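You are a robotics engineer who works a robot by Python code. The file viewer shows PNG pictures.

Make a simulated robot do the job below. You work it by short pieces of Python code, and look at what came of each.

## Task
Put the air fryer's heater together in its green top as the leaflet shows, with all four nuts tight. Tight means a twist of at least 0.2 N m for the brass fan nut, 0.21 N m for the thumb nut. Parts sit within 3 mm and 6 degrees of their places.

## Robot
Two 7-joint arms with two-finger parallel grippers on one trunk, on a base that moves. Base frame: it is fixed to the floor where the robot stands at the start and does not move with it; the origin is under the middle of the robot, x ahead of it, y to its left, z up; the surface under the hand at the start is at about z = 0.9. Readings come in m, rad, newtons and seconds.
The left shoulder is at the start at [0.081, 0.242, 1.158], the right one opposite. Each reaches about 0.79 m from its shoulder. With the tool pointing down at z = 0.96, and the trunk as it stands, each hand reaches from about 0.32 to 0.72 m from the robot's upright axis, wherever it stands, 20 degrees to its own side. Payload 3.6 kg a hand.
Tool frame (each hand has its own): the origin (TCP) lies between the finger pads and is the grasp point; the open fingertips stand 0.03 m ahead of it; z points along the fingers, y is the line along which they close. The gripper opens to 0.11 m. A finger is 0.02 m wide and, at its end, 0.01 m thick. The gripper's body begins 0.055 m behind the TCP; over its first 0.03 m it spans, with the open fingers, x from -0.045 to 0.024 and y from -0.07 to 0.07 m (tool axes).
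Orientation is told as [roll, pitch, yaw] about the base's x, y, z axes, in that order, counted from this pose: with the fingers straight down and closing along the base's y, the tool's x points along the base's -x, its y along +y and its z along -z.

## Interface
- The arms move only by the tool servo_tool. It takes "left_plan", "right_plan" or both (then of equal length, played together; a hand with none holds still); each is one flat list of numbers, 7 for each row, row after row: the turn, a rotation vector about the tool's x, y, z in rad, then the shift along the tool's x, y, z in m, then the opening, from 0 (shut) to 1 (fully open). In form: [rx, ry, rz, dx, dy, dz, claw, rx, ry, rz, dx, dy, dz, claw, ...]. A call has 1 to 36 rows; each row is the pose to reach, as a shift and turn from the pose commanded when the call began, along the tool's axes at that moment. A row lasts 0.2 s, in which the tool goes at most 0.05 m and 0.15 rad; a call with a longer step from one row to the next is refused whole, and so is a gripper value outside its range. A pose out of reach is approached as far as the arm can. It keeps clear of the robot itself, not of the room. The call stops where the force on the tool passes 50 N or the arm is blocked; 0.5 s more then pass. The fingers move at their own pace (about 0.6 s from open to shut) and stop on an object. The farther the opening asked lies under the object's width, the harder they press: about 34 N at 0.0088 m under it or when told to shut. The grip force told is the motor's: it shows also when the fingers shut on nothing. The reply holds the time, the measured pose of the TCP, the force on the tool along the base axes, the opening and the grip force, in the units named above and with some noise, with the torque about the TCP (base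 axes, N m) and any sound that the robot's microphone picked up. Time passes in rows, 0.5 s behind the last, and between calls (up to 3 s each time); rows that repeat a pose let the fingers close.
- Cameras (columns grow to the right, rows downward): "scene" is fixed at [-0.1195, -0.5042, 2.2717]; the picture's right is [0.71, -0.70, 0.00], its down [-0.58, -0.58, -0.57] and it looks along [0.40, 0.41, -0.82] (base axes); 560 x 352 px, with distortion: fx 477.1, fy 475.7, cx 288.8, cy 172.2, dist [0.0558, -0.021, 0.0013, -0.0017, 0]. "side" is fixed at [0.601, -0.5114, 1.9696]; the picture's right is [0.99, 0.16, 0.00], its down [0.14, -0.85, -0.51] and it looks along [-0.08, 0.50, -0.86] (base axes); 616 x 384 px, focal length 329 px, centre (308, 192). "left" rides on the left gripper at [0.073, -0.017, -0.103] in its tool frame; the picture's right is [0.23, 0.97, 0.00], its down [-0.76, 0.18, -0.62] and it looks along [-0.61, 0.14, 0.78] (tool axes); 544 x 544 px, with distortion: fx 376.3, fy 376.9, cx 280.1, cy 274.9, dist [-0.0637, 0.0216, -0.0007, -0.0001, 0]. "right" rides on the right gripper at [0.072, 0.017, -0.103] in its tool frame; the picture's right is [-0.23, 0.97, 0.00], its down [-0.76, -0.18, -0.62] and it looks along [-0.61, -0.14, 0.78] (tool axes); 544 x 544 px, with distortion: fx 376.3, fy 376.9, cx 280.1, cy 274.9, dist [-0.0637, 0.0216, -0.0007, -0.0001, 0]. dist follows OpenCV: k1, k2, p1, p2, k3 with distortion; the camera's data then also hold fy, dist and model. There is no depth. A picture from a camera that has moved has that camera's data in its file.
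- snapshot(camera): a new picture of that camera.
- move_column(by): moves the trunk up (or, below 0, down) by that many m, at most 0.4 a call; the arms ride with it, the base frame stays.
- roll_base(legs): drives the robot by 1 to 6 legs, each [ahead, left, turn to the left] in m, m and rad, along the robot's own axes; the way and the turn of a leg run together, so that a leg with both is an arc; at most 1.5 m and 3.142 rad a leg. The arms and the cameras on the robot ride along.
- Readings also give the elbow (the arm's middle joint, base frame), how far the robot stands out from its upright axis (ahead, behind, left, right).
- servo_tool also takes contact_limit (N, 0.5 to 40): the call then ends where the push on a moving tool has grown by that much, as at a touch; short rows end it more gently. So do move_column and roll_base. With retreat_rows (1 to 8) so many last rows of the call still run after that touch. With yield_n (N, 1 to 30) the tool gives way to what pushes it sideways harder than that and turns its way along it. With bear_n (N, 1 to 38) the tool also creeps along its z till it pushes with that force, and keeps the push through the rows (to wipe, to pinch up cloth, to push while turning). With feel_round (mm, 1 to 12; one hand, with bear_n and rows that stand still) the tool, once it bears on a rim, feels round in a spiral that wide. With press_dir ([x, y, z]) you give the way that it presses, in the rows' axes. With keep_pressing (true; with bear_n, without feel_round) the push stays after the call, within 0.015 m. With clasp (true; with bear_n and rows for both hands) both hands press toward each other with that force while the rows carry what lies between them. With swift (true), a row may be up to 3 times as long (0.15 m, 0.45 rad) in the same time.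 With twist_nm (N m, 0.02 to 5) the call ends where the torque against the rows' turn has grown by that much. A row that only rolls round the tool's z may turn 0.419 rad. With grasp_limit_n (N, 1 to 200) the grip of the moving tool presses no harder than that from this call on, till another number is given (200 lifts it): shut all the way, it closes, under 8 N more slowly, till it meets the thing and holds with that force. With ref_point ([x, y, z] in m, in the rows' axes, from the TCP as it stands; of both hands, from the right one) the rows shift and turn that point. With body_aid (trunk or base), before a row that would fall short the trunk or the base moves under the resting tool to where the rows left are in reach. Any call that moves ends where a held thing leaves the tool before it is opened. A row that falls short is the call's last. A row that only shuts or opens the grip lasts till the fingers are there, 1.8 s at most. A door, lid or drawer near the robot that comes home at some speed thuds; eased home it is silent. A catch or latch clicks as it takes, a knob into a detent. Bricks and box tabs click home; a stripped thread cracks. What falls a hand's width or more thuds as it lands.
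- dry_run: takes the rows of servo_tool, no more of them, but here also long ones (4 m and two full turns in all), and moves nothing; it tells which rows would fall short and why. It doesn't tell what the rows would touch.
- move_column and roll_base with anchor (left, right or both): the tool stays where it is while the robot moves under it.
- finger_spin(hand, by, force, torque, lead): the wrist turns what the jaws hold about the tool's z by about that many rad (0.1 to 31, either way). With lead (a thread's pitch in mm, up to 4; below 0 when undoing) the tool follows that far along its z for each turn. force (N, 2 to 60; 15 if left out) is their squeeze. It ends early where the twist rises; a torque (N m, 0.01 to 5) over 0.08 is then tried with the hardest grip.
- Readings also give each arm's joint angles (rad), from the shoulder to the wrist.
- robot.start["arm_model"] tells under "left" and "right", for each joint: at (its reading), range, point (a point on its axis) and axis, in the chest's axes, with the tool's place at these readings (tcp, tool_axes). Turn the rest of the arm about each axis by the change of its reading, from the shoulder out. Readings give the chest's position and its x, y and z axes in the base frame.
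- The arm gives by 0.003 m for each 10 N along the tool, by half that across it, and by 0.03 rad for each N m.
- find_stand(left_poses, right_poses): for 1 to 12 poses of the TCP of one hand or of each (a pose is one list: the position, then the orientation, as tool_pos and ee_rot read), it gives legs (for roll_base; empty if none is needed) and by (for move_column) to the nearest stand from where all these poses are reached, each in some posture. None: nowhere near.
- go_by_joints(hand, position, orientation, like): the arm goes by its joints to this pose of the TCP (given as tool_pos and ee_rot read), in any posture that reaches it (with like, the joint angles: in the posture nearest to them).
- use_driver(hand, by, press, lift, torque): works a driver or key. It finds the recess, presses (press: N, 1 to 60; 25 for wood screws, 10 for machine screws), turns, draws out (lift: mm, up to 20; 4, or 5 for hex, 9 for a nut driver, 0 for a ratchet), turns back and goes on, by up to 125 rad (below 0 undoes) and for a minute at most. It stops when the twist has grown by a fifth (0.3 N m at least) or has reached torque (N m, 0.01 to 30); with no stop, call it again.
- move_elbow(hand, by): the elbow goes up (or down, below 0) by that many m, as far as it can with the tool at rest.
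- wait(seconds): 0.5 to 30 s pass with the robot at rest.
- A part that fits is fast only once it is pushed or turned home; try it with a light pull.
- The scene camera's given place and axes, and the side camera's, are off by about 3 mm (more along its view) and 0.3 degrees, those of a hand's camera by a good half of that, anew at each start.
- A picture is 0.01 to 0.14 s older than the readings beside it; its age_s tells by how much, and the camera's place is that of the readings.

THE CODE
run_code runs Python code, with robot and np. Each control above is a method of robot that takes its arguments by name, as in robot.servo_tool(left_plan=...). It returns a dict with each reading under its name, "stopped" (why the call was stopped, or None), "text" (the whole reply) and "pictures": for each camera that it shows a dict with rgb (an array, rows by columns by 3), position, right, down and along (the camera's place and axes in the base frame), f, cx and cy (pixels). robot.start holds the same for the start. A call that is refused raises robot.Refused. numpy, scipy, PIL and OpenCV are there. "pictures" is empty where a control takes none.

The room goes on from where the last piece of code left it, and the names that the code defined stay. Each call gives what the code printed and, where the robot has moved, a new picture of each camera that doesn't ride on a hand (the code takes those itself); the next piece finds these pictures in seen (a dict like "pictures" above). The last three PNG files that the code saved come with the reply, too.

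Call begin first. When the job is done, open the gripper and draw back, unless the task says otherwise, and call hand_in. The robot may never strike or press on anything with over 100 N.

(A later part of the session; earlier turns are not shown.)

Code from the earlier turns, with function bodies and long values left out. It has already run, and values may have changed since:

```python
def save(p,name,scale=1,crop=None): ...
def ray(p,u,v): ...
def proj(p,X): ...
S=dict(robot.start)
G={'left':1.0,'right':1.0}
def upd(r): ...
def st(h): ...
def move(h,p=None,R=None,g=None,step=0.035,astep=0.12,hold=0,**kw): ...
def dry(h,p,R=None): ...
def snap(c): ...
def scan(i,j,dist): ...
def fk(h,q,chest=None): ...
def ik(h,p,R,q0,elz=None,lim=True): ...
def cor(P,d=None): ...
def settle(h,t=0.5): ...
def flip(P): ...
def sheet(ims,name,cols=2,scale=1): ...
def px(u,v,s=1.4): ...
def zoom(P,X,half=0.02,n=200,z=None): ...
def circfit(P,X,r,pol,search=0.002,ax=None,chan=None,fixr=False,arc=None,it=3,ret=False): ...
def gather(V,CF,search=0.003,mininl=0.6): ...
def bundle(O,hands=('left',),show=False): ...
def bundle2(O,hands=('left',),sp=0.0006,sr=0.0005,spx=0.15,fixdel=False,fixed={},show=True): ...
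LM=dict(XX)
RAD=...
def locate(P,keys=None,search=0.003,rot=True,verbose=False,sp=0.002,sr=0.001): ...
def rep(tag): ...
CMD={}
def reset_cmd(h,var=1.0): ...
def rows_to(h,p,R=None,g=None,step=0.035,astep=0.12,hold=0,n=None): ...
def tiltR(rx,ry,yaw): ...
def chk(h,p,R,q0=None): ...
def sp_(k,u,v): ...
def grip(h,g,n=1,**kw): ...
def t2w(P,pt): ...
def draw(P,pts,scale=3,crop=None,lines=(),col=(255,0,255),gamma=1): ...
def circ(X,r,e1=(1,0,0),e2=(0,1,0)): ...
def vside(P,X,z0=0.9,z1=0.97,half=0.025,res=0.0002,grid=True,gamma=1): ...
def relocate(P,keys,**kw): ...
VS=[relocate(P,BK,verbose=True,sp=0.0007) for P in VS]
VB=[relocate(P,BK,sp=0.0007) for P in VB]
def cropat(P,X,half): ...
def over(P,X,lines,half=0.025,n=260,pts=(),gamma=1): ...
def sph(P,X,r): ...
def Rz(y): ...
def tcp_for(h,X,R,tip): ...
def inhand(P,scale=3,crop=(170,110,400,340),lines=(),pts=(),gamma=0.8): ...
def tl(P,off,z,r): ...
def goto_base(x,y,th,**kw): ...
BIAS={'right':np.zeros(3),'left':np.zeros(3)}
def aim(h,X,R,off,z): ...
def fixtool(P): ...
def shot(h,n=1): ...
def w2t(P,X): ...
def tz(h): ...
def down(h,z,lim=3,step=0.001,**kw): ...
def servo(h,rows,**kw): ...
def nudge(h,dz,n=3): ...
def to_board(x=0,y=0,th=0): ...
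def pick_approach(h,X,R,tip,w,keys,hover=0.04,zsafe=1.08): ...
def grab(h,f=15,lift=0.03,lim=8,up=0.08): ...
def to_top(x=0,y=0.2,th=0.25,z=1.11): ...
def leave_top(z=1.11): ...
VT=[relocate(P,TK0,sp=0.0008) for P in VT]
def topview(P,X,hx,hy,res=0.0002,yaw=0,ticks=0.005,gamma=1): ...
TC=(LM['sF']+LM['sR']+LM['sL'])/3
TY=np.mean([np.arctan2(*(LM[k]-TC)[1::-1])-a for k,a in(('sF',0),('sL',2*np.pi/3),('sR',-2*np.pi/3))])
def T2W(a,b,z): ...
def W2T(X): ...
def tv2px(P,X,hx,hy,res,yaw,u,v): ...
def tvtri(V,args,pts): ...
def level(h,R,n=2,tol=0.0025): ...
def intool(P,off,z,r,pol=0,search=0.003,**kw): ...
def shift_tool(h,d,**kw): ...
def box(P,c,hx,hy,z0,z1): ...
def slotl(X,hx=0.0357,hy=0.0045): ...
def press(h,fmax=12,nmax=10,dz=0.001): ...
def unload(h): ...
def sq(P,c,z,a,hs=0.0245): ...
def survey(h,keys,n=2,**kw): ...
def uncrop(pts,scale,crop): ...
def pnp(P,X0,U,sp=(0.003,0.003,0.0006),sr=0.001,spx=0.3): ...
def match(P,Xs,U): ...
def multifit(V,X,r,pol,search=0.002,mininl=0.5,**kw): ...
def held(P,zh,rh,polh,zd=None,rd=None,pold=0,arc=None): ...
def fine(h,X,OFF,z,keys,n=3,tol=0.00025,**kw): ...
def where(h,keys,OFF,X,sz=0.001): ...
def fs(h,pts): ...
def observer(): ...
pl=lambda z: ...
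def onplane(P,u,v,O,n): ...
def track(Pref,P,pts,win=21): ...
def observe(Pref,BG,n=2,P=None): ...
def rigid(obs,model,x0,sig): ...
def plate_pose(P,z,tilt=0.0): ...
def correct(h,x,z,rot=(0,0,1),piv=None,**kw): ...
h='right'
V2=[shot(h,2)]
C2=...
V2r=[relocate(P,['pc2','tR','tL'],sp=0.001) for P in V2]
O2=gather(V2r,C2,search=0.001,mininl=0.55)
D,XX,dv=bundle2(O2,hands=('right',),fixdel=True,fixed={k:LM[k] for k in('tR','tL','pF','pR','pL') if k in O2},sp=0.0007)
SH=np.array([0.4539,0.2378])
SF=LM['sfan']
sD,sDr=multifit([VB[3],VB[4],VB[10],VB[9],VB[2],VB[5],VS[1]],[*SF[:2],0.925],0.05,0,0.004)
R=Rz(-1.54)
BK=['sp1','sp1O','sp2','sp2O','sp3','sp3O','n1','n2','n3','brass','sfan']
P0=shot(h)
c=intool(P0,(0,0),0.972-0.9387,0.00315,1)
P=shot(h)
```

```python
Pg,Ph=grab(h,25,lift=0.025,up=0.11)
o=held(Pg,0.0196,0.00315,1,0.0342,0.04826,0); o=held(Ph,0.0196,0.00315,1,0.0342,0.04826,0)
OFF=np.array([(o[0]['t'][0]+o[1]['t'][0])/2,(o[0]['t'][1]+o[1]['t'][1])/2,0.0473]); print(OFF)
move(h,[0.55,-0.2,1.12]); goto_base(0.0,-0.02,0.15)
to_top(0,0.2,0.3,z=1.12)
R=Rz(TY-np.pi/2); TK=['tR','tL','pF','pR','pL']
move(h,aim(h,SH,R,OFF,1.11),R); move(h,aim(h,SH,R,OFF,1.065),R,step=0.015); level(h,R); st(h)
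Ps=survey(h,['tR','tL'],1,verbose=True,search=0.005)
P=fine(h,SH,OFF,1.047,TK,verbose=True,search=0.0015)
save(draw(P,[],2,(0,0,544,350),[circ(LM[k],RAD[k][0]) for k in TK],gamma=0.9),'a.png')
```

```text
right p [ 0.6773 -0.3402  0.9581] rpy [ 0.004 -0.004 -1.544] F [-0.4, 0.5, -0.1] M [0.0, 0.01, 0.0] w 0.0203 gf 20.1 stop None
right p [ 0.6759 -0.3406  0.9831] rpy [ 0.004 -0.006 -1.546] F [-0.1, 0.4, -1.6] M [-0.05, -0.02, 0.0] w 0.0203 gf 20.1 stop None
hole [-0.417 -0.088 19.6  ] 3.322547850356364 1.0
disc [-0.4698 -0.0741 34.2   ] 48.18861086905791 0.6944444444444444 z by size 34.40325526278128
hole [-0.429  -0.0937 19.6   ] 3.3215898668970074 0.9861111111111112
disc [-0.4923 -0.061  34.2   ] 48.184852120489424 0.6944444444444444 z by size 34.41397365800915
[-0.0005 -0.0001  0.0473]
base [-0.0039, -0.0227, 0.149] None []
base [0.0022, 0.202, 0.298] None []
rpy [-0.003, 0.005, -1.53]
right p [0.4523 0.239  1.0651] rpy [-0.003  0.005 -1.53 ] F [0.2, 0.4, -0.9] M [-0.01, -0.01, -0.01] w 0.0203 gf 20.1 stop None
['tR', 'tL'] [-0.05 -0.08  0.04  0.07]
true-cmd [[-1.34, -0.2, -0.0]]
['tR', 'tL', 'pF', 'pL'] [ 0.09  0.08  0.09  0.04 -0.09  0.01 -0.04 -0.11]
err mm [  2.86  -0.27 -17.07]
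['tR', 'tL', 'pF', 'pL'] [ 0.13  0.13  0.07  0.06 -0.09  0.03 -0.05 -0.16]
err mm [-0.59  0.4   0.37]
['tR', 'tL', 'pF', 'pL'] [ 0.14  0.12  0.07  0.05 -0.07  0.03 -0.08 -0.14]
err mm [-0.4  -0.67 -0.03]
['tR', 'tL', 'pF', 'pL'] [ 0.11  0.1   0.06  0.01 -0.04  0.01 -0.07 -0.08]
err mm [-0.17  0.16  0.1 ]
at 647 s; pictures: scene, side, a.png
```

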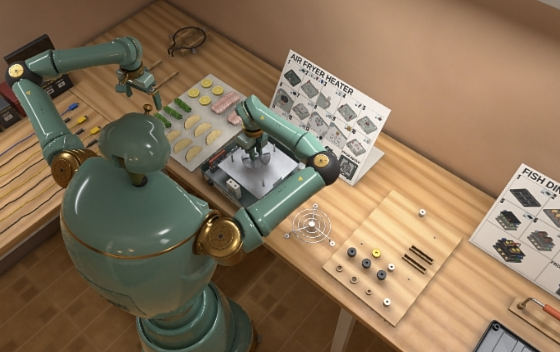

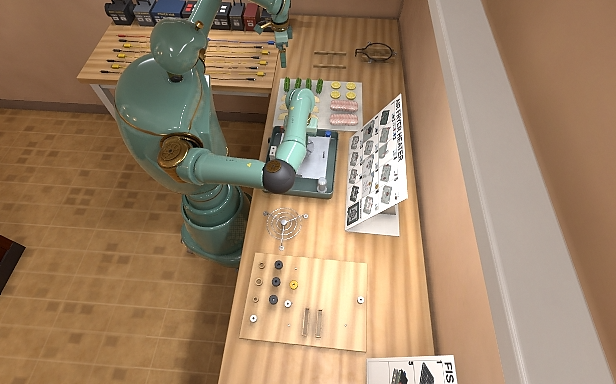

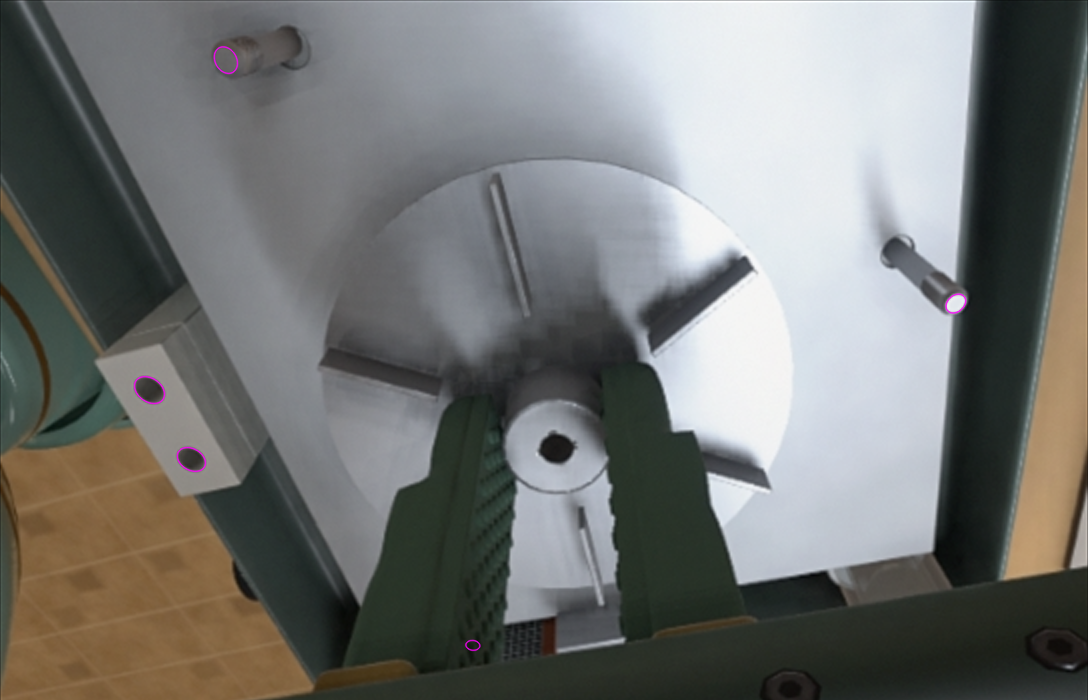

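```python
def where(h,keys,OFF,X,sz=0.001,search=0.002):
    P=relocate(shot(h),keys,sp=np.array([0.003,0.003,sz]),search=search); P['err']=(t2w(P,OFF)[:2]-X[:2])
    print('   tcp',P['tool'][0],'err',np.round(P['err']*1000,2),'F',S[h+'_contact_force'],'M',S[h+'_moment'],S[h+'_ee_rot'])
    if 'off' in P: BIAS[h]=P['tool'][0]-CMD[h][0]; CMD[h][2]=0
    return P
def slide(h,keys,OFF,X,zend,tries=4,lim=3,step=0.0008,zok=0.002):
    for k in range(tries):
        z=CMD[h][0][2]+BIAS[h][2]; zt=max(zend-0.003,z-0.026)
        CMD[h][2]=0; r=move(h,CMD[h][0]+[0,0,zt-z],step=step,contact_limit=lim,quiet=True)
        P=where(h,keys,OFF,X); z=P['tool'][0][2]
        if z<zend+zok: print('down'); return P
        if r['stopped']:
            print('caught'); e=P['err']
            move(h,CMD[h][0]+[-e[0],-e[1],0.0003]); CMD[h][2]=0
    return P
P=slide(h,TK,OFF,SH,1.004,tries=4)
save(draw(P,[],2,(0,0,544,350),gamma=0.9),'a.png')
```

```text
tcp [0.4538 0.2374 1.0215] err [-0.34 -0.6 ] F [-0.3, 0.3, -2.0] M [0.01, 0.0, 0.0] [-0.003, 0.006, -1.529]
   tcp [0.4537 0.2385 1.0046] err [-0.21  0.19] F [0.7, -0.1, -0.8] M [0.01, 0.03, 0.01] [0.0, -0.001, -1.531]
down
at 659 s; pictures: scene, side, a.png
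```

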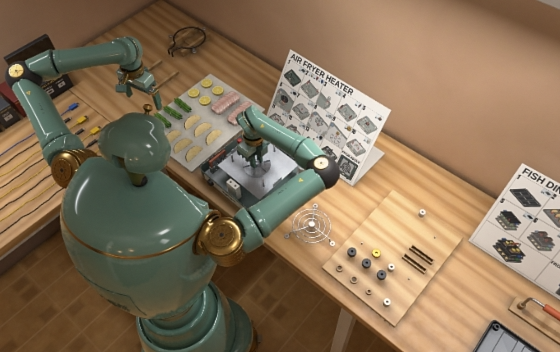

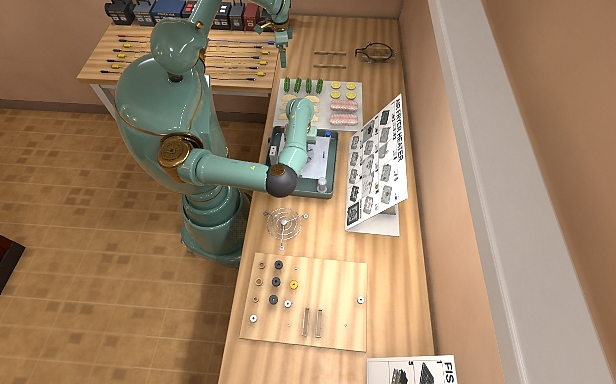

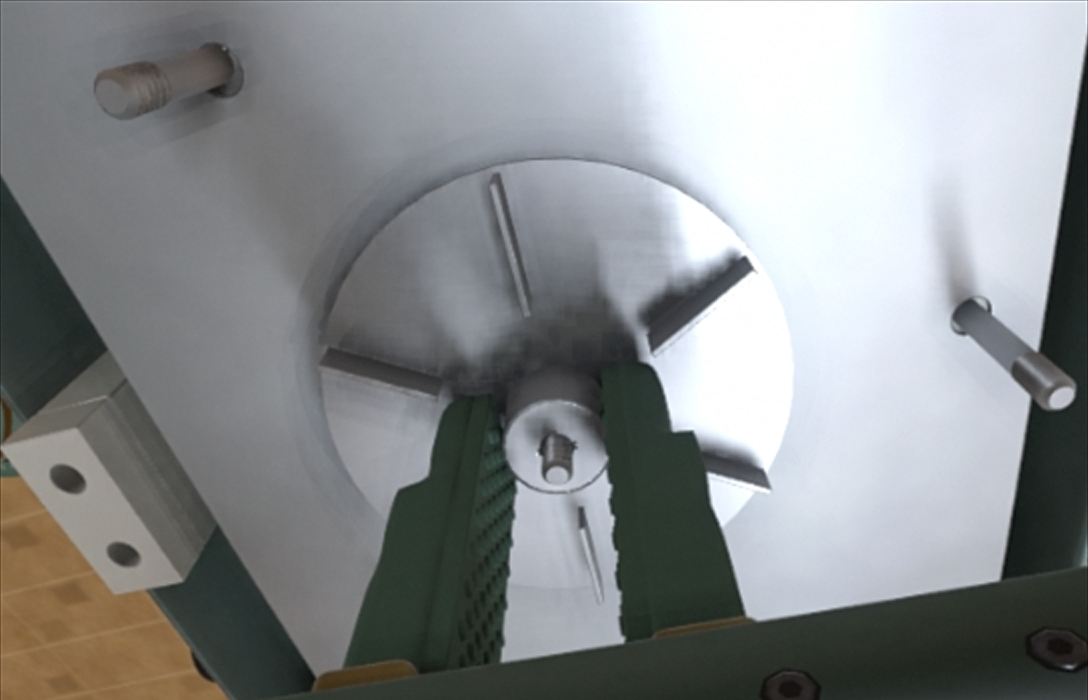

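```python
CMD[h][2]=0; press(h,5); unload(h)
grip(h,0.026/0.11,2); move(h,CMD[h][0]+[0,0,0.05],step=0.012); reset_cmd(h,0.5)
Pa=where(h,TK,OFF,SH); c=circfit(Pa,LM['tip'],0.0019,0,0.0012); print(c,W2T(c['X']))
leave_top(1.11); to_board(0,0,0.05)
BK=['sp1','sp1O','sp2','sp2O','sp3','sp3O','n1','n2','n3','brass']
BN=LM['brass']; R=Rz(-1.5)
move(h,aim(h,BN,R,[0,0,0],1.05),R,g=0.04/0.11); move(h,aim(h,BN,R,[0,0,0],0.99),R); level(h,R)
Ps=survey(h,BK,2,verbose=True,search=0.005)
sheet([topview(Ps[-1],LM[k],0.018,0.018,0.0001,gamma=0.8) for k in('brass','n1','n2','n3')]+[topview(VB[8],LM[k],0.018,0.018,0.0001,gamma=0.8) for k in('brass','n1','n2','n3')],'a.png',4)
```

```text
press 1.0 z 1.0045 F [-0.1, 0.8, 2.1] M [0.06, -0.02, 0.03]
press 2.0 z 1.0045 F [-0.2, -0.6, 4.1] M [0.01, 0.03, -0.01]
press 3.0 z 1.0045 F [0.6, 0.5, 5.0] M [0.01, -0.02, -0.01]
press 4.0 z 1.0045 F [0.6, 0.5, 8.3] M [0.02, -0.07, -0.01]
unloaded [0.4, 0.2, 1.1] 1.0045
   tcp [0.453  0.2378 1.0543] err [-0.79 -0.41] F [-0.6, 0.2, 1.3] M [0.02, -0.01, 0.03] [0.004, 0.001, -1.531]
{'X': array([0.4541, 0.2376, 0.9939]), 'r': 0.0022891792596259615, 'inl': 0.6111111111111112, 'uv': array([280.497 , 178.4674])} [-0.0001  0.0002  0.9939]
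base [-0.0008, 0.0014, 0.06] None []
rpy [0.002, -0.01, -1.493]
['sp2', 'sp2O', 'n1', 'n2', 'brass'] [ 0.1   0.04 -0.13  0.04  0.06 -0.22  0.1   0.07 -0.16  0.11]
['sp2', 'sp2O', 'n1', 'n2', 'brass'] [ 0.09 -0.02 -0.05  0.02  0.05 -0.2  -0.02  0.08 -0.07  0.17]
true-cmd [[2.01, 0.43, 0.59], [2.53, 0.7, 1.42]]
at 674 s; pictures: scene, side, a.png
```

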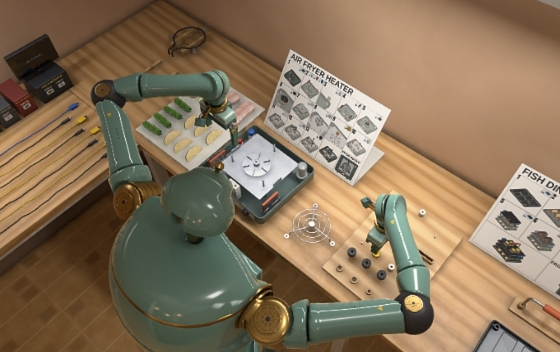

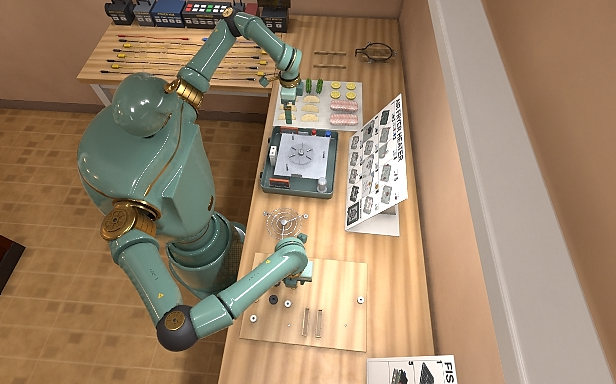

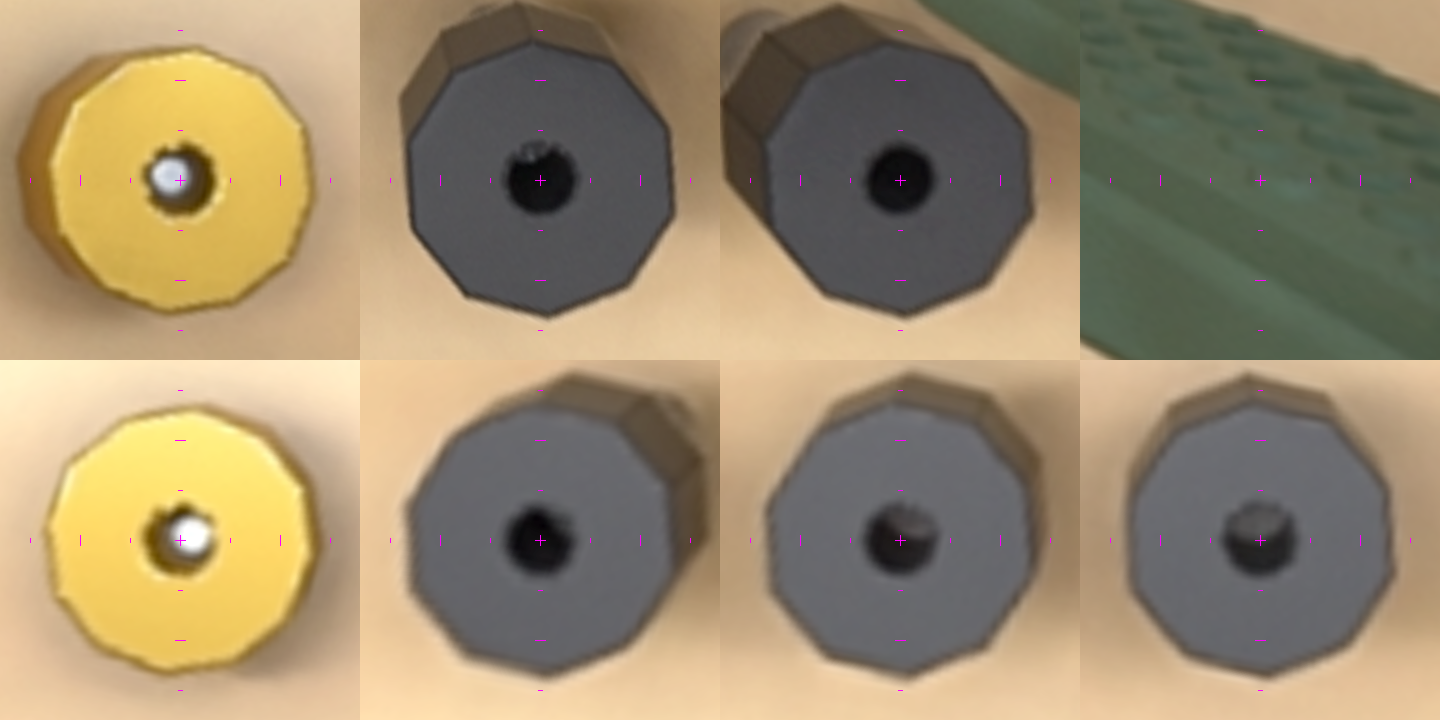

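```python
def pick_ring(h,X,R,ztop,tip,w,keys,rh,f=25,up=0.11,zsafe=1.05,dz=0.014):
    move(h,aim(h,X,R,[0,0,0],tip+0.03+0.045),R,g=w/0.11); level(h,R)
    Ps=survey(h,keys,1,verbose=True,search=0.005)
    zt=tip+0.03; z1=max(zt+dz,ztop+0.033)
    move(h,aim(h,X,R,[0,0,0],z1),R,step=0.008)
    P0=shot(h); c=intool(P0,(0,0),z1-ztop,rh,1); print('above',c['t']*1000,c['inl'])
    if c['inl']>0.5 and np.linalg.norm(c['t'][:2])<0.003: shift_tool(h,[c['t'][0],c['t'][1],0])
    else: raise Exception('bore not found')
    r=move(h,CMD[h][0]+[0,0,zt-z1],step=0.003,contact_limit=4); st(h)
    if r['stopped']: raise Exception('touch')
    P1=shot(h); c=intool(P1,(0,0),zt-ztop,rh,1); print('down',c['t']*1000,c['inl'])
    Pg,Ph=grab(h,f,lift=0.025,up=up)
    for P in(Pg,Ph): c=intool(P,(0,0),zt-ztop,rh,1,0.002); print('held',c['t']*1000,c['r']*1000,c['inl'])
    return P1,Pg,Ph,c
R=Rz(-1.424)
P1,Pg,Ph,c=pick_ring(h,BN,R,0.9235,0.9138,0.038,BK,0.0035,f=20)
sheet([inhand(P,4,crop=(200,150,360,290)) for P in(P1,Ph)],'a.png')
```

```text
rpy [0.001, 0.003, -1.426]
['sp2', 'sp2O', 'n1', 'n2', 'brass'] [ 0.03  0.01 -0.02  0.04  0.04 -0.08  0.05 -0.02 -0.12  0.08]
true-cmd [[2.26, 0.3, 0.99]]
above [-0.6189  0.5534 34.3   ] 0.9166666666666666
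right p [ 0.5117 -0.241   0.9421] rpy [ 0.001  0.003 -1.426] F [0.1, -0.5, 0.8] M [0.0, -0.01, -0.03] w 0.038 gf 0.0 stop None
down [-0.2622  0.394  20.3   ] 0.9027777777777778
right p [ 0.5124 -0.2406  0.943 ] rpy [ 0.001  0.003 -1.426] F [0.3, 0.7, 0.8] M [0.04, -0.02, 0.04] w 0.0257 gf 17.2 stop None
right p [ 0.5133 -0.2422  0.9675] rpy [ 0.001  0.003 -1.426] F [-0.4, 0.3, -1.3] M [0.0, 0.0, 0.0] w 0.0257 gf 17.5 stop None
held [ 0.2511  0.1143 20.3   ] 3.773377012496342 0.8611111111111112
held [ 0.2227  0.088  20.3   ] 3.7428695990428142 0.875
at 683 s; pictures: scene, side, a.png
```

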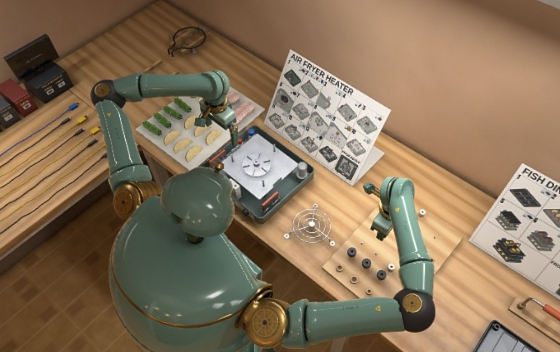

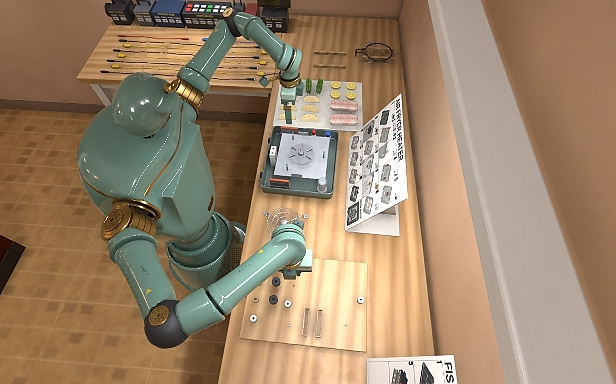

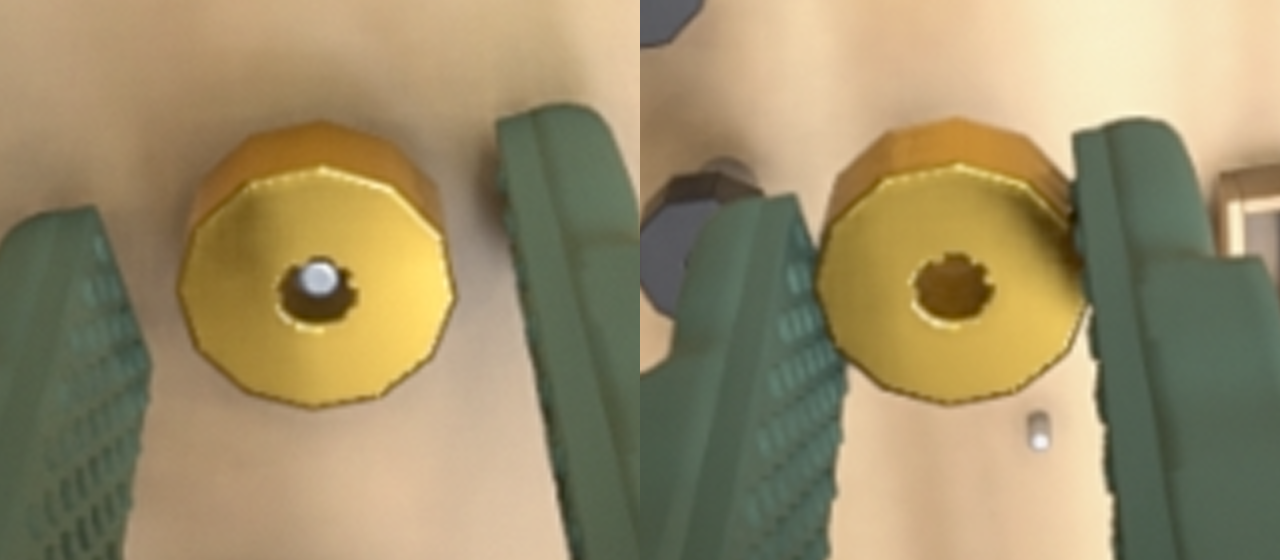

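```python
OFF=np.array([0.0001,-0.00005,0.0325]); SH=np.array([0.4539,0.2377])
to_top(0,0.2,0.3,z=1.11)
R=Rz(0.2); TK=['tR','tL','pF','pR','pL']
move(h,aim(h,SH,R,OFF,1.10),R); move(h,aim(h,SH,R,OFF,1.085),R,step=0.015); level(h,R); st(h); print(S['right_joint angles'])
Ps=survey(h,['tR','tL'],1,verbose=True,search=0.005)
Pa=relocate(shot(h,2),TK,verbose=True,search=0.002,sp=np.array([0.002,0.002,0.001])); c=circfit(Pa,LM['tip'],0.0019,0,0.0012); print(c)
P=fine(h,SH,OFF,1.031,TK,verbose=True,search=0.0018)
sheet([draw(Q,[],1.5,(0,0,544,350),[circ(LM[k],RAD[k][0]) for k in TK]+[circ([*SH,0.994],0.002)],gamma=0.9) for Q in(Pa,P)],'a.png')
```

```text
base [0.0037, 0.1977, 0.292] None []
rpy [0.005, -0.002, 0.192]
right p [0.4542 0.2361 1.0854] rpy [ 0.005 -0.002  0.192] F [-0.2, -0.5, -0.8] M [0.0, 0.01, -0.02] w 0.0257 gf 17.9 stop None
[2.096, 0.501, -1.745, 1.85, -1.815, 1.803, -2.297]
no landmarks
['pR'] [-0. -0.]
{'X': array([0.4542, 0.238 , 0.9939]), 'r': 0.001953679453096272, 'inl': 1.0, 'uv': array([281.9073, 154.6063])}
['pR'] [-0. -0.]
err mm [  0.29   1.6  -54.18]
['pR', 'pL'] [ 0.03  0.08 -0.02 -0.09]
err mm [0.07 0.29 0.87]
['pR', 'pL'] [ 0.02  0.09 -0.02 -0.09]
err mm [ 0.26 -0.85  0.64]
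['pF', 'pR', 'pL'] [ 1.16 -0.16 -0.18  0.06 -0.04  0.04]
err mm [-0.11  0.43 -0.77]
at 695 s; pictures: scene, side, a.png
```

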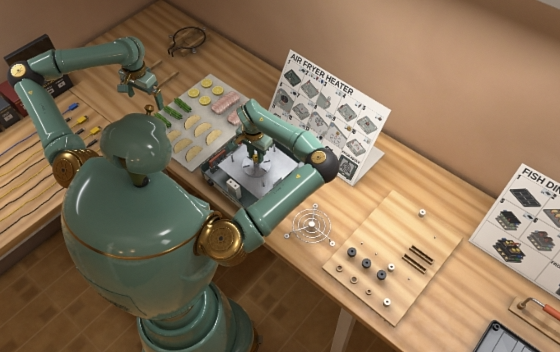

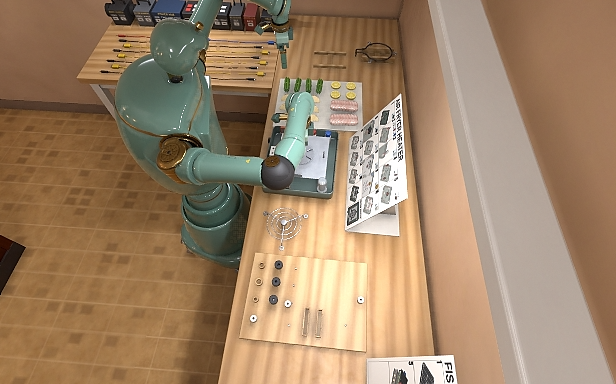

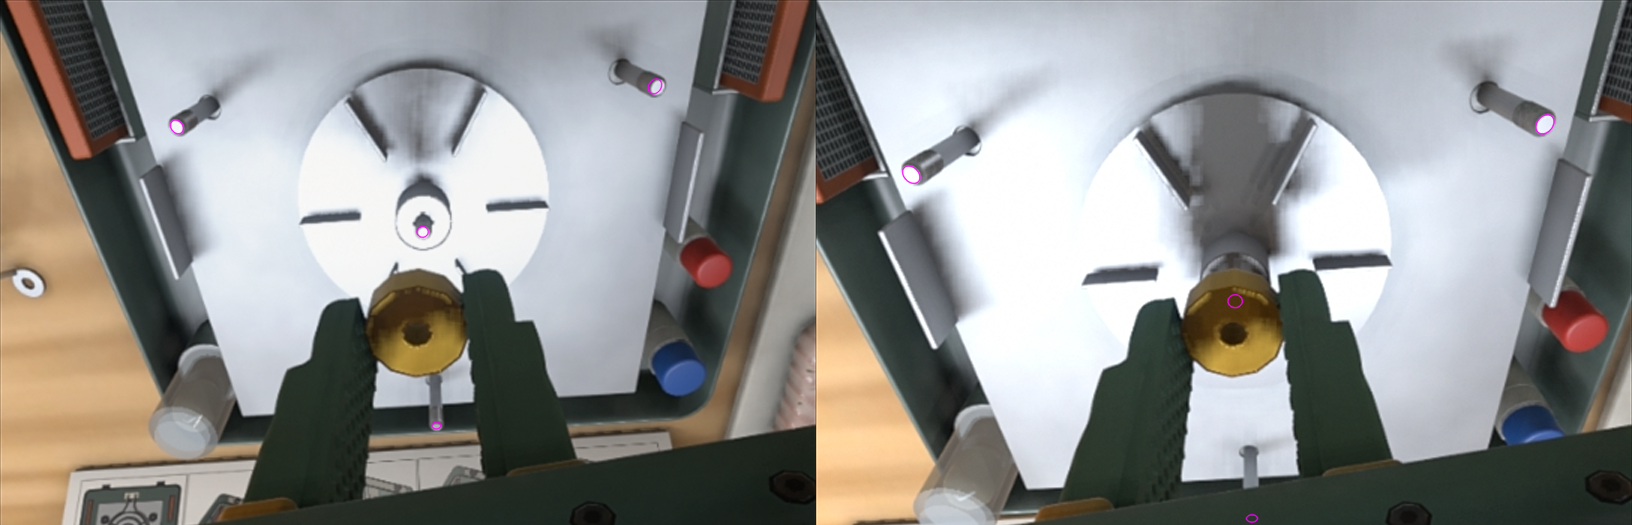

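```python
_locate0=locate
def visible(P,X):
    u,v=proj(cor(P),X)[0]; edge=(365-u*82/544) if P['hand']=='right' else (285+u*80/544)
    return 3<u<541 and 3<v<edge-8
def locate(P,keys=None,**kw):
    ks=[k for k in keys if visible(P,LM[k])]
    return _locate0(P,ks,**kw) if ks else None
P=where(h,TK,OFF,SH)
e=P['err']; move(h,CMD[h][0]+[-e[0]*0.7,-e[1]*0.7,-0.002]); CMD[h][2]=0; P=where(h,TK,OFF,SH)
e=P['err']
r=move(h,CMD[h][0]+[-e[0]*0.6,-e[1]*0.6,-0.012],step=0.0006,contact_limit=2.5); P=where(h,TK,OFF,SH)
save(inhand(P,4,crop=(200,150,360,290),gamma=0.7),'a.png')
```

```text
tcp [0.454  0.2372 1.0319] err [ 0.12 -0.49] F [-0.1, 0.4, -0.7] M [0.01, 0.0, -0.02] [0.005, -0.002, 0.192]
   tcp [0.454  0.2381 1.0303] err [0.06 0.43] F [0.0, 0.6, -1.1] M [0.0, 0.0, 0.01] [0.005, -0.002, 0.192]
STOPPED: stopped in row 15 (right hand): the force on the tool changed by as much as was asked; the commanded pose now lies on the row's line, as far along as the tool got
   tcp [0.4538 0.2372 1.022 ] err [-0.06 -0.41] F [0.9, 1.9, -1.6] M [0.03, -0.01, 0.01] [0.005, -0.002, 0.192]
at 699 s; pictures: scene, side, a.png
```

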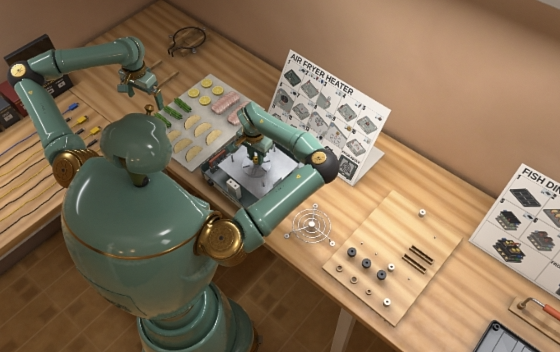

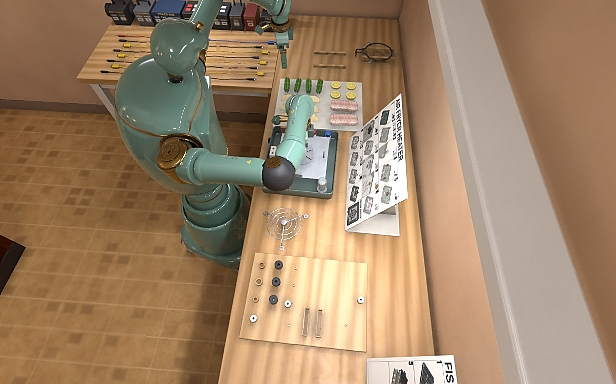

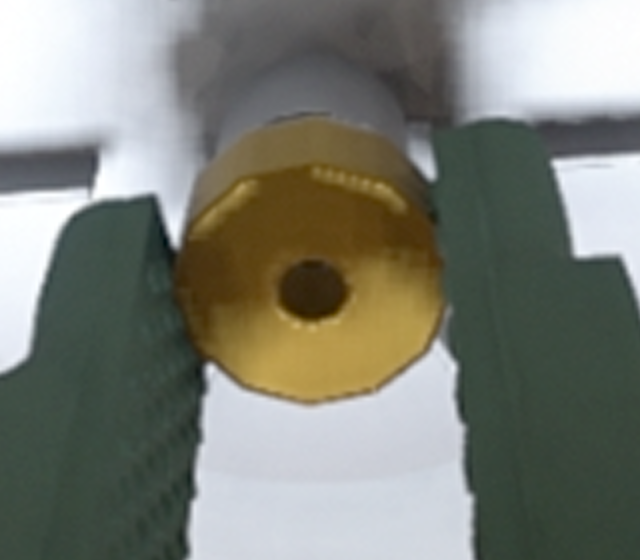

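```python
move(h,CMD[h][0]+[0.0001,0.0003,-0.0006],hold=2); P=where(h,TK,OFF,SH)
def turn(h,a,step=0.2,dz=0,**kw):
    n=int(np.ceil(abs(a)/step)); rows=[[0,0,a*(i+1)/n,0,0,dz*(i+1)/n,G[h]] for i in range(n)]
    r=servo(h,rows+[rows[-1]]*2,**kw); return r
r=turn(h,np.pi/2,bear_n=3,twist_nm=0.12); P=where(h,TK,OFF,SH)
if not r['stopped']: r=turn(h,np.pi/2,bear_n=3,twist_nm=0.12); P=where(h,TK,OFF,SH)
save(draw(P,[],2,(0,0,544,350),gamma=0.8),'a.png')
```

```text
tcp [0.4538 0.2377 1.0216] err [-0.13 -0.02] F [0.7, -1.1, -1.4] M [-0.08, -0.01, 0.02] [0.003, -0.002, 0.192]
   tcp [0.4543 0.2383 1.022 ] err [0.37 0.44] F [-1.0, -2.4, 2.1] M [-0.04, -0.05, 0.0] [-0.001, -0.006, -1.378]
   tcp [0.4546 0.2375 1.0222] err [ 0.87 -0.28] F [-1.8, -1.4, 3.5] M [-0.02, 0.03, 0.01] [0.005, 0.003, -2.95]
at 704 s; pictures: scene, side, a.png
```

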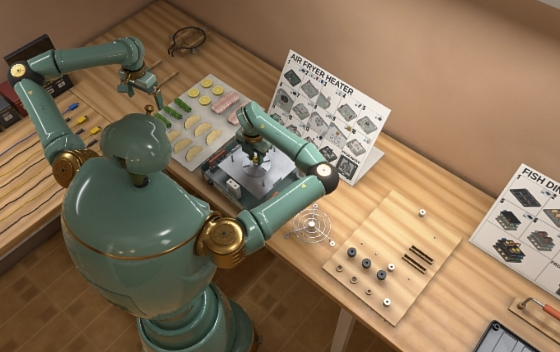

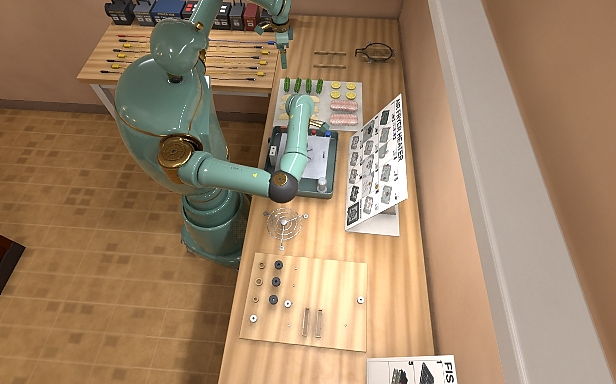

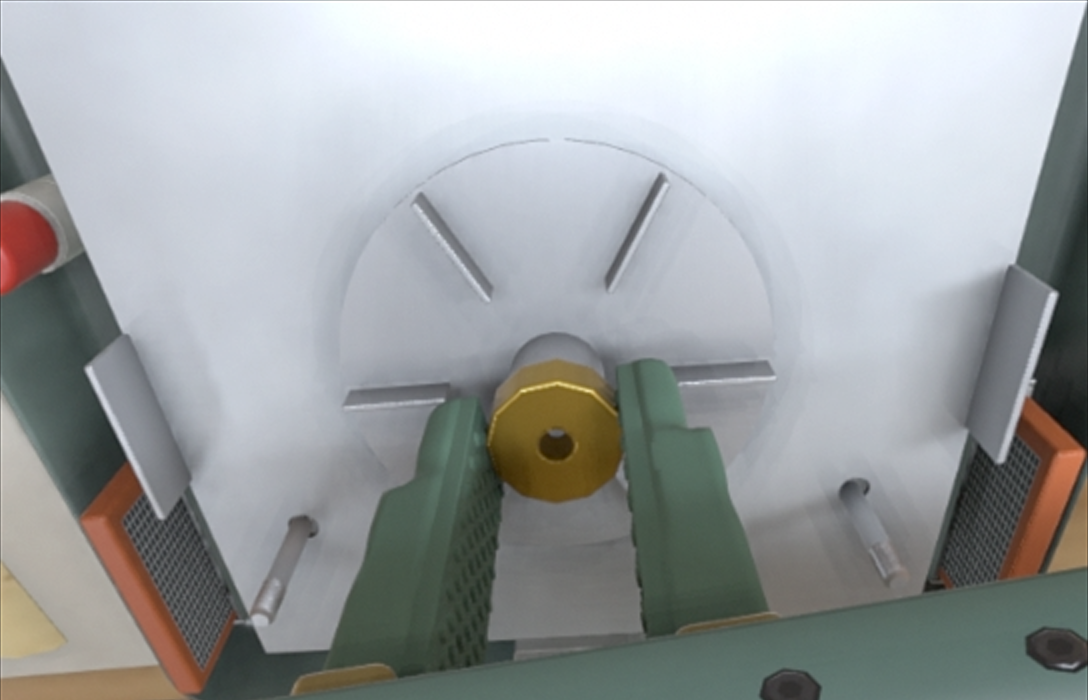

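```python
r=turn(h,np.pi/2,bear_n=3,twist_nm=0.12); P=where(h,TK,OFF,SH); print(S['right_joint angles'])
Pq=P
for dz in(0.001,0.001,0.0007):
    move(h,CMD[h][0]+[0,0,dz],hold=3); CMD[h][2]=0; P=where(h,TK,OFF,SH)
sheet([inhand(Q,4,crop=(200,150,360,290),gamma=0.7) for Q in(Pq,P)],'a.png')
```

```text
tcp [0.4553 0.2373 1.0223] err [ 1.49 -0.63] F [-0.1, -0.7, 2.6] M [-0.01, 0.01, 0.0] [0.0, 0.006, 1.763]
[1.564, 0.48, -1.302, 1.876, -2.466, 2.269, 2.22]
   tcp [0.4548 0.2378 1.0218] err [ 1.04 -0.14] F [0.7, 0.7, 1.0] M [0.05, 0.0, -0.05] [-0.002, 0.007, 1.773]
   tcp [0.4545 0.238  1.0214] err [0.71 0.02] F [-0.1, 1.8, -1.1] M [0.03, -0.01, -0.01] [-0.002, 0.007, 1.775]
   tcp [0.454  0.2378 1.0207] err [ 0.24 -0.22] F [-0.1, 0.7, -5.1] M [0.02, 0.01, -0.01] [0.0, 0.007, 1.775]
at 709 s; pictures: scene, side, a.png
```

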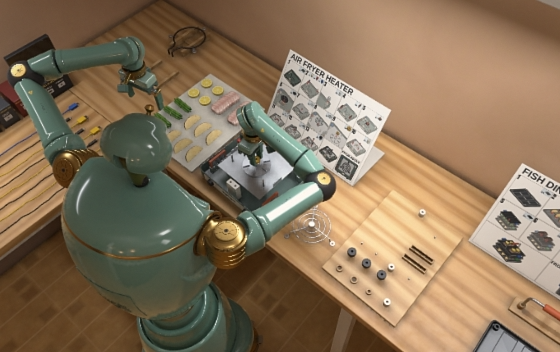

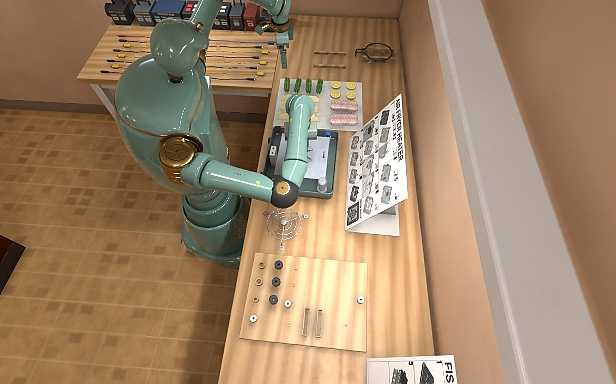

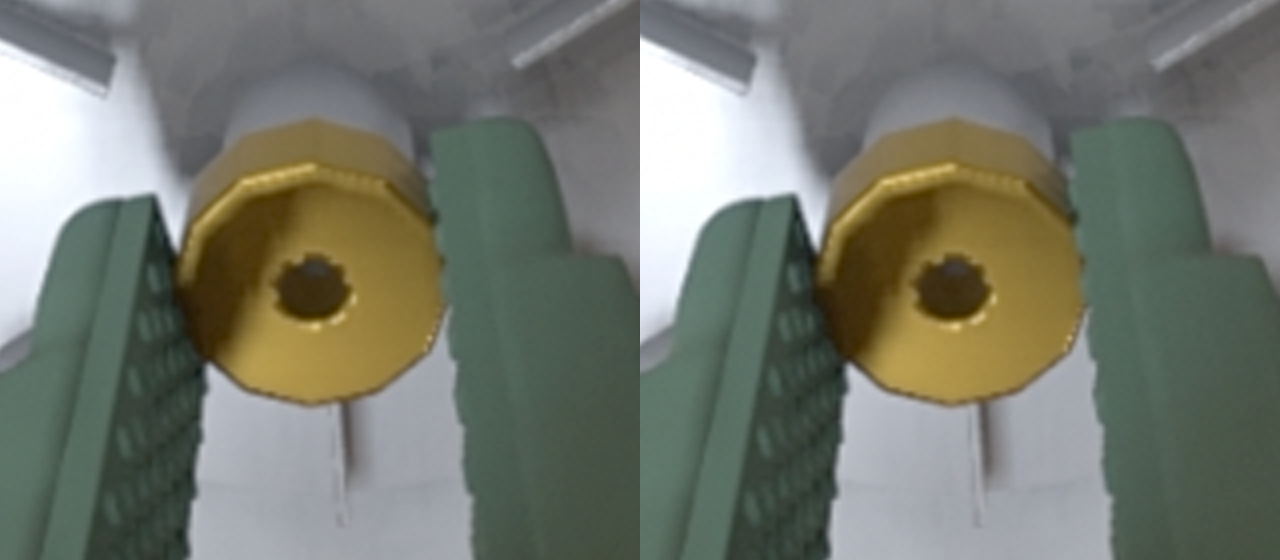

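```python
move(h,CMD[h][0]+[0,0,-0.0015],hold=3); CMD[h][2]=0; st(h)
grip(h,0.036/0.11,2)
for yaw in(-3.2,-1.6,-0.9): move(h,None,Rz(yaw),astep=0.145)
# the nut was left with flats at yaw 1.775; choose the nearest matching heading
yaw=1.775-2*np.pi+7*np.pi/6; print(yaw); R=Rz(yaw)
move(h,None,R); level(h,R)
P=fine(h,SH,np.array([0,0,0.0325]),1.0205,TK,search=0.002,tol=0.0004)
def nut_z(P,X,z0,r):
    """height of a bore on a known axis"""
    c=circfit(P,[X[0],X[1],z0],r,1,0.002); o,w=ray(P,*c['uv']); t=(np.array(X[:2])-o[:2])@w[:2]/(w[:2]@w[:2]); Y=o+t*w
    return round(Y[2],4),np.round((Y[:2]-X[:2])*1000,2),round(c['inl'],2)
print(nut_z(P,SH,1.0,0.0036))
def spin(h,by,**kw):
    r=upd(robot.finger_spin(hand=h,by=float(by),**kw)); reset_cmd(h); G[h]=S[h+'_grip_width']/0.11
    print('spin:',r['stopped'],[l for l in r['text'].split('\n') if l.split(':')[0] not in robot.start and 'joints allow' not in l]); st(h); return r
r=spin(h,2*np.pi,force=15,lead=1.0,torque=0.05); print(r['text'][-500:])
P=where(h,TK,OFF,SH); print(nut_z(P,SH,0.999,0.0036))
save(draw(P,[],2,(0,0,544,350),gamma=0.8),'a.png')
```

```text
right p [0.455  0.2379 1.0222] rpy [0.    0.007 1.775] F [-1.2, -0.5, -1.9] M [-0.01, 0.08, -0.01] w 0.0256 gf 20.0 stop None
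-0.8429938779914941
rpy [-0.008, -0.001, -0.847]
err mm [-0.48 -0.97 -0.09]
err mm [0.42 0.27 0.05]
err mm [ 0.04  0.09 -0.37]
(1.0017, array([0.33, 0.17]), 0.76)
spin: None ['left_mean force: [-0.01, -0.07, 0.3]', 'right_mean force: [-0.06, 0.16, -0.37]', 'fingers rolled: 6.283', 'strokes: 3']
right p [0.4547 0.2382 1.0227] rpy [-0.001 -0.002  2.295] F [0.4, 0.3, -0.4] M [0.05, 0.0, 0.0] w 0.0412 gf 0.1 stop None
 0.16, -0.37]
right_moment: [0.05, 0.0, 0.0]
right_grip_width: 0.0412
right_grip_force: 0.1
right_joint angles: [1.702, 0.51, -1.468, 1.881, -2.239, 2.046, 1.826]
right_elbow: [0.4539, -0.0495, 1.1855]
trunk travel left (down, up): [-0.302, 0.461]
robot x, y, heading: [0.0037, 0.1977, 0.291]
stands out: [0.505, 0.318, 0.578, 0.429]
chest position: [0.0532, 0.2146, 1.1896]
chest axes: [[0.947, 0.2861, -0.1459], [-0.2892, 0.9573, -0.0001], [0.1397, 0.0423, 0.9893]]
fingers rolled: 6.283
strokes: 3
   tcp [0.4538 0.2377 1.0206] err [-0.08  0.06] F [0.4, 0.3, -0.4] M [0.05, 0.0, 0.0] [-0.001, -0.002, 2.295]
(0.9994, array([0.02, 0.01]), 0.96)
at 739 s; pictures: scene, side, a.png
```

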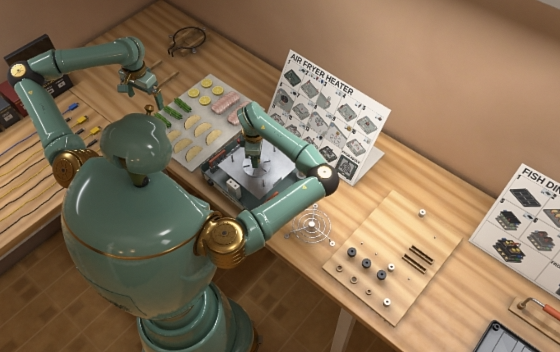

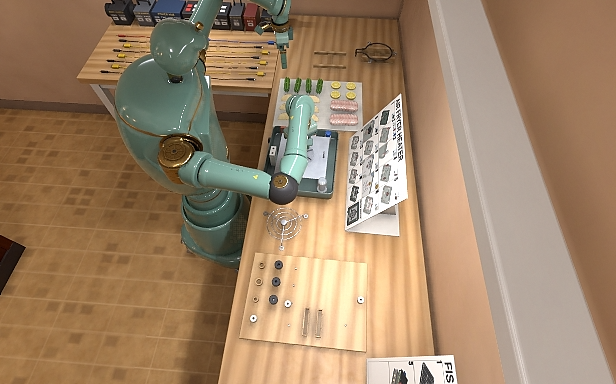

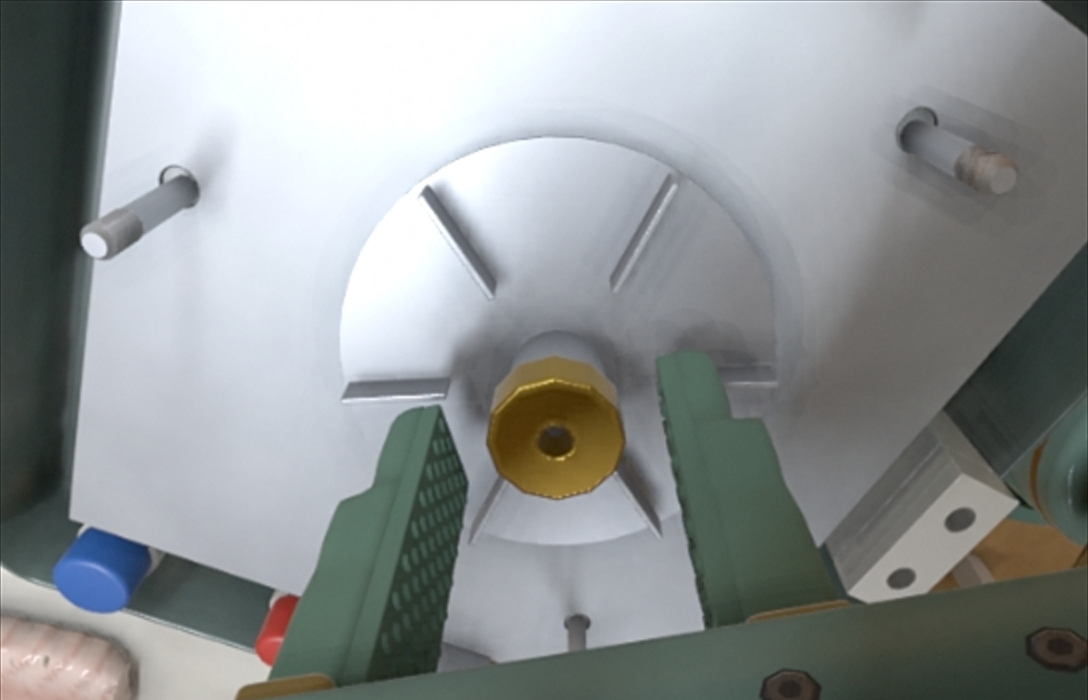

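```python
move(h,CMD[h][0]+[0,0,-0.001]); 
r=spin(h,25,force=15,lead=1.0,torque=0.3); print(r['text'][-300:])
P=where(h,TK,OFF,SH); print(nut_z(P,SH,0.997,0.0036))
save(draw(P,[],2,(0,0,544,350),gamma=0.8),'a.png')
```

```text
spin: the twist at the wrist rose to the torque asked for ['left_mean force: [0.29, -0.04, 0.04]', 'right_mean force: [0.07, 0.12, 0.14]', 'fingers rolled: 14.416', 'strokes: 8']
right p [0.4557 0.2383 1.0187] rpy [-0.004  0.005 -2.866] F [-0.3, -0.5, 0.0] M [0.03, 0.05, -0.02] w 0.0414 gf 0.0 stop the twist at the wrist rose to the torque asked for
eading: [0.0037, 0.1977, 0.291]
stands out: [0.545, 0.318, 0.578, 0.43]
chest position: [0.0532, 0.2146, 1.1896]
chest axes: [[0.947, 0.2861, -0.1459], [-0.2892, 0.9573, -0.0001], [0.1396, 0.0423, 0.9893]]
fingers rolled: 14.416
strokes: 8
stopped: the twist at the wrist rose to the torque asked for
no landmarks
   tcp [0.4559 0.2374 1.017 ] err [ 2.25 -0.04] F [-0.3, -0.5, 0.0] M [0.03, 0.05, -0.02] [-0.004, 0.005, -2.866]
(0.995, array([ 0.01, -0.52]), 0.76)
at 813 s; pictures: scene, side, a.png
```

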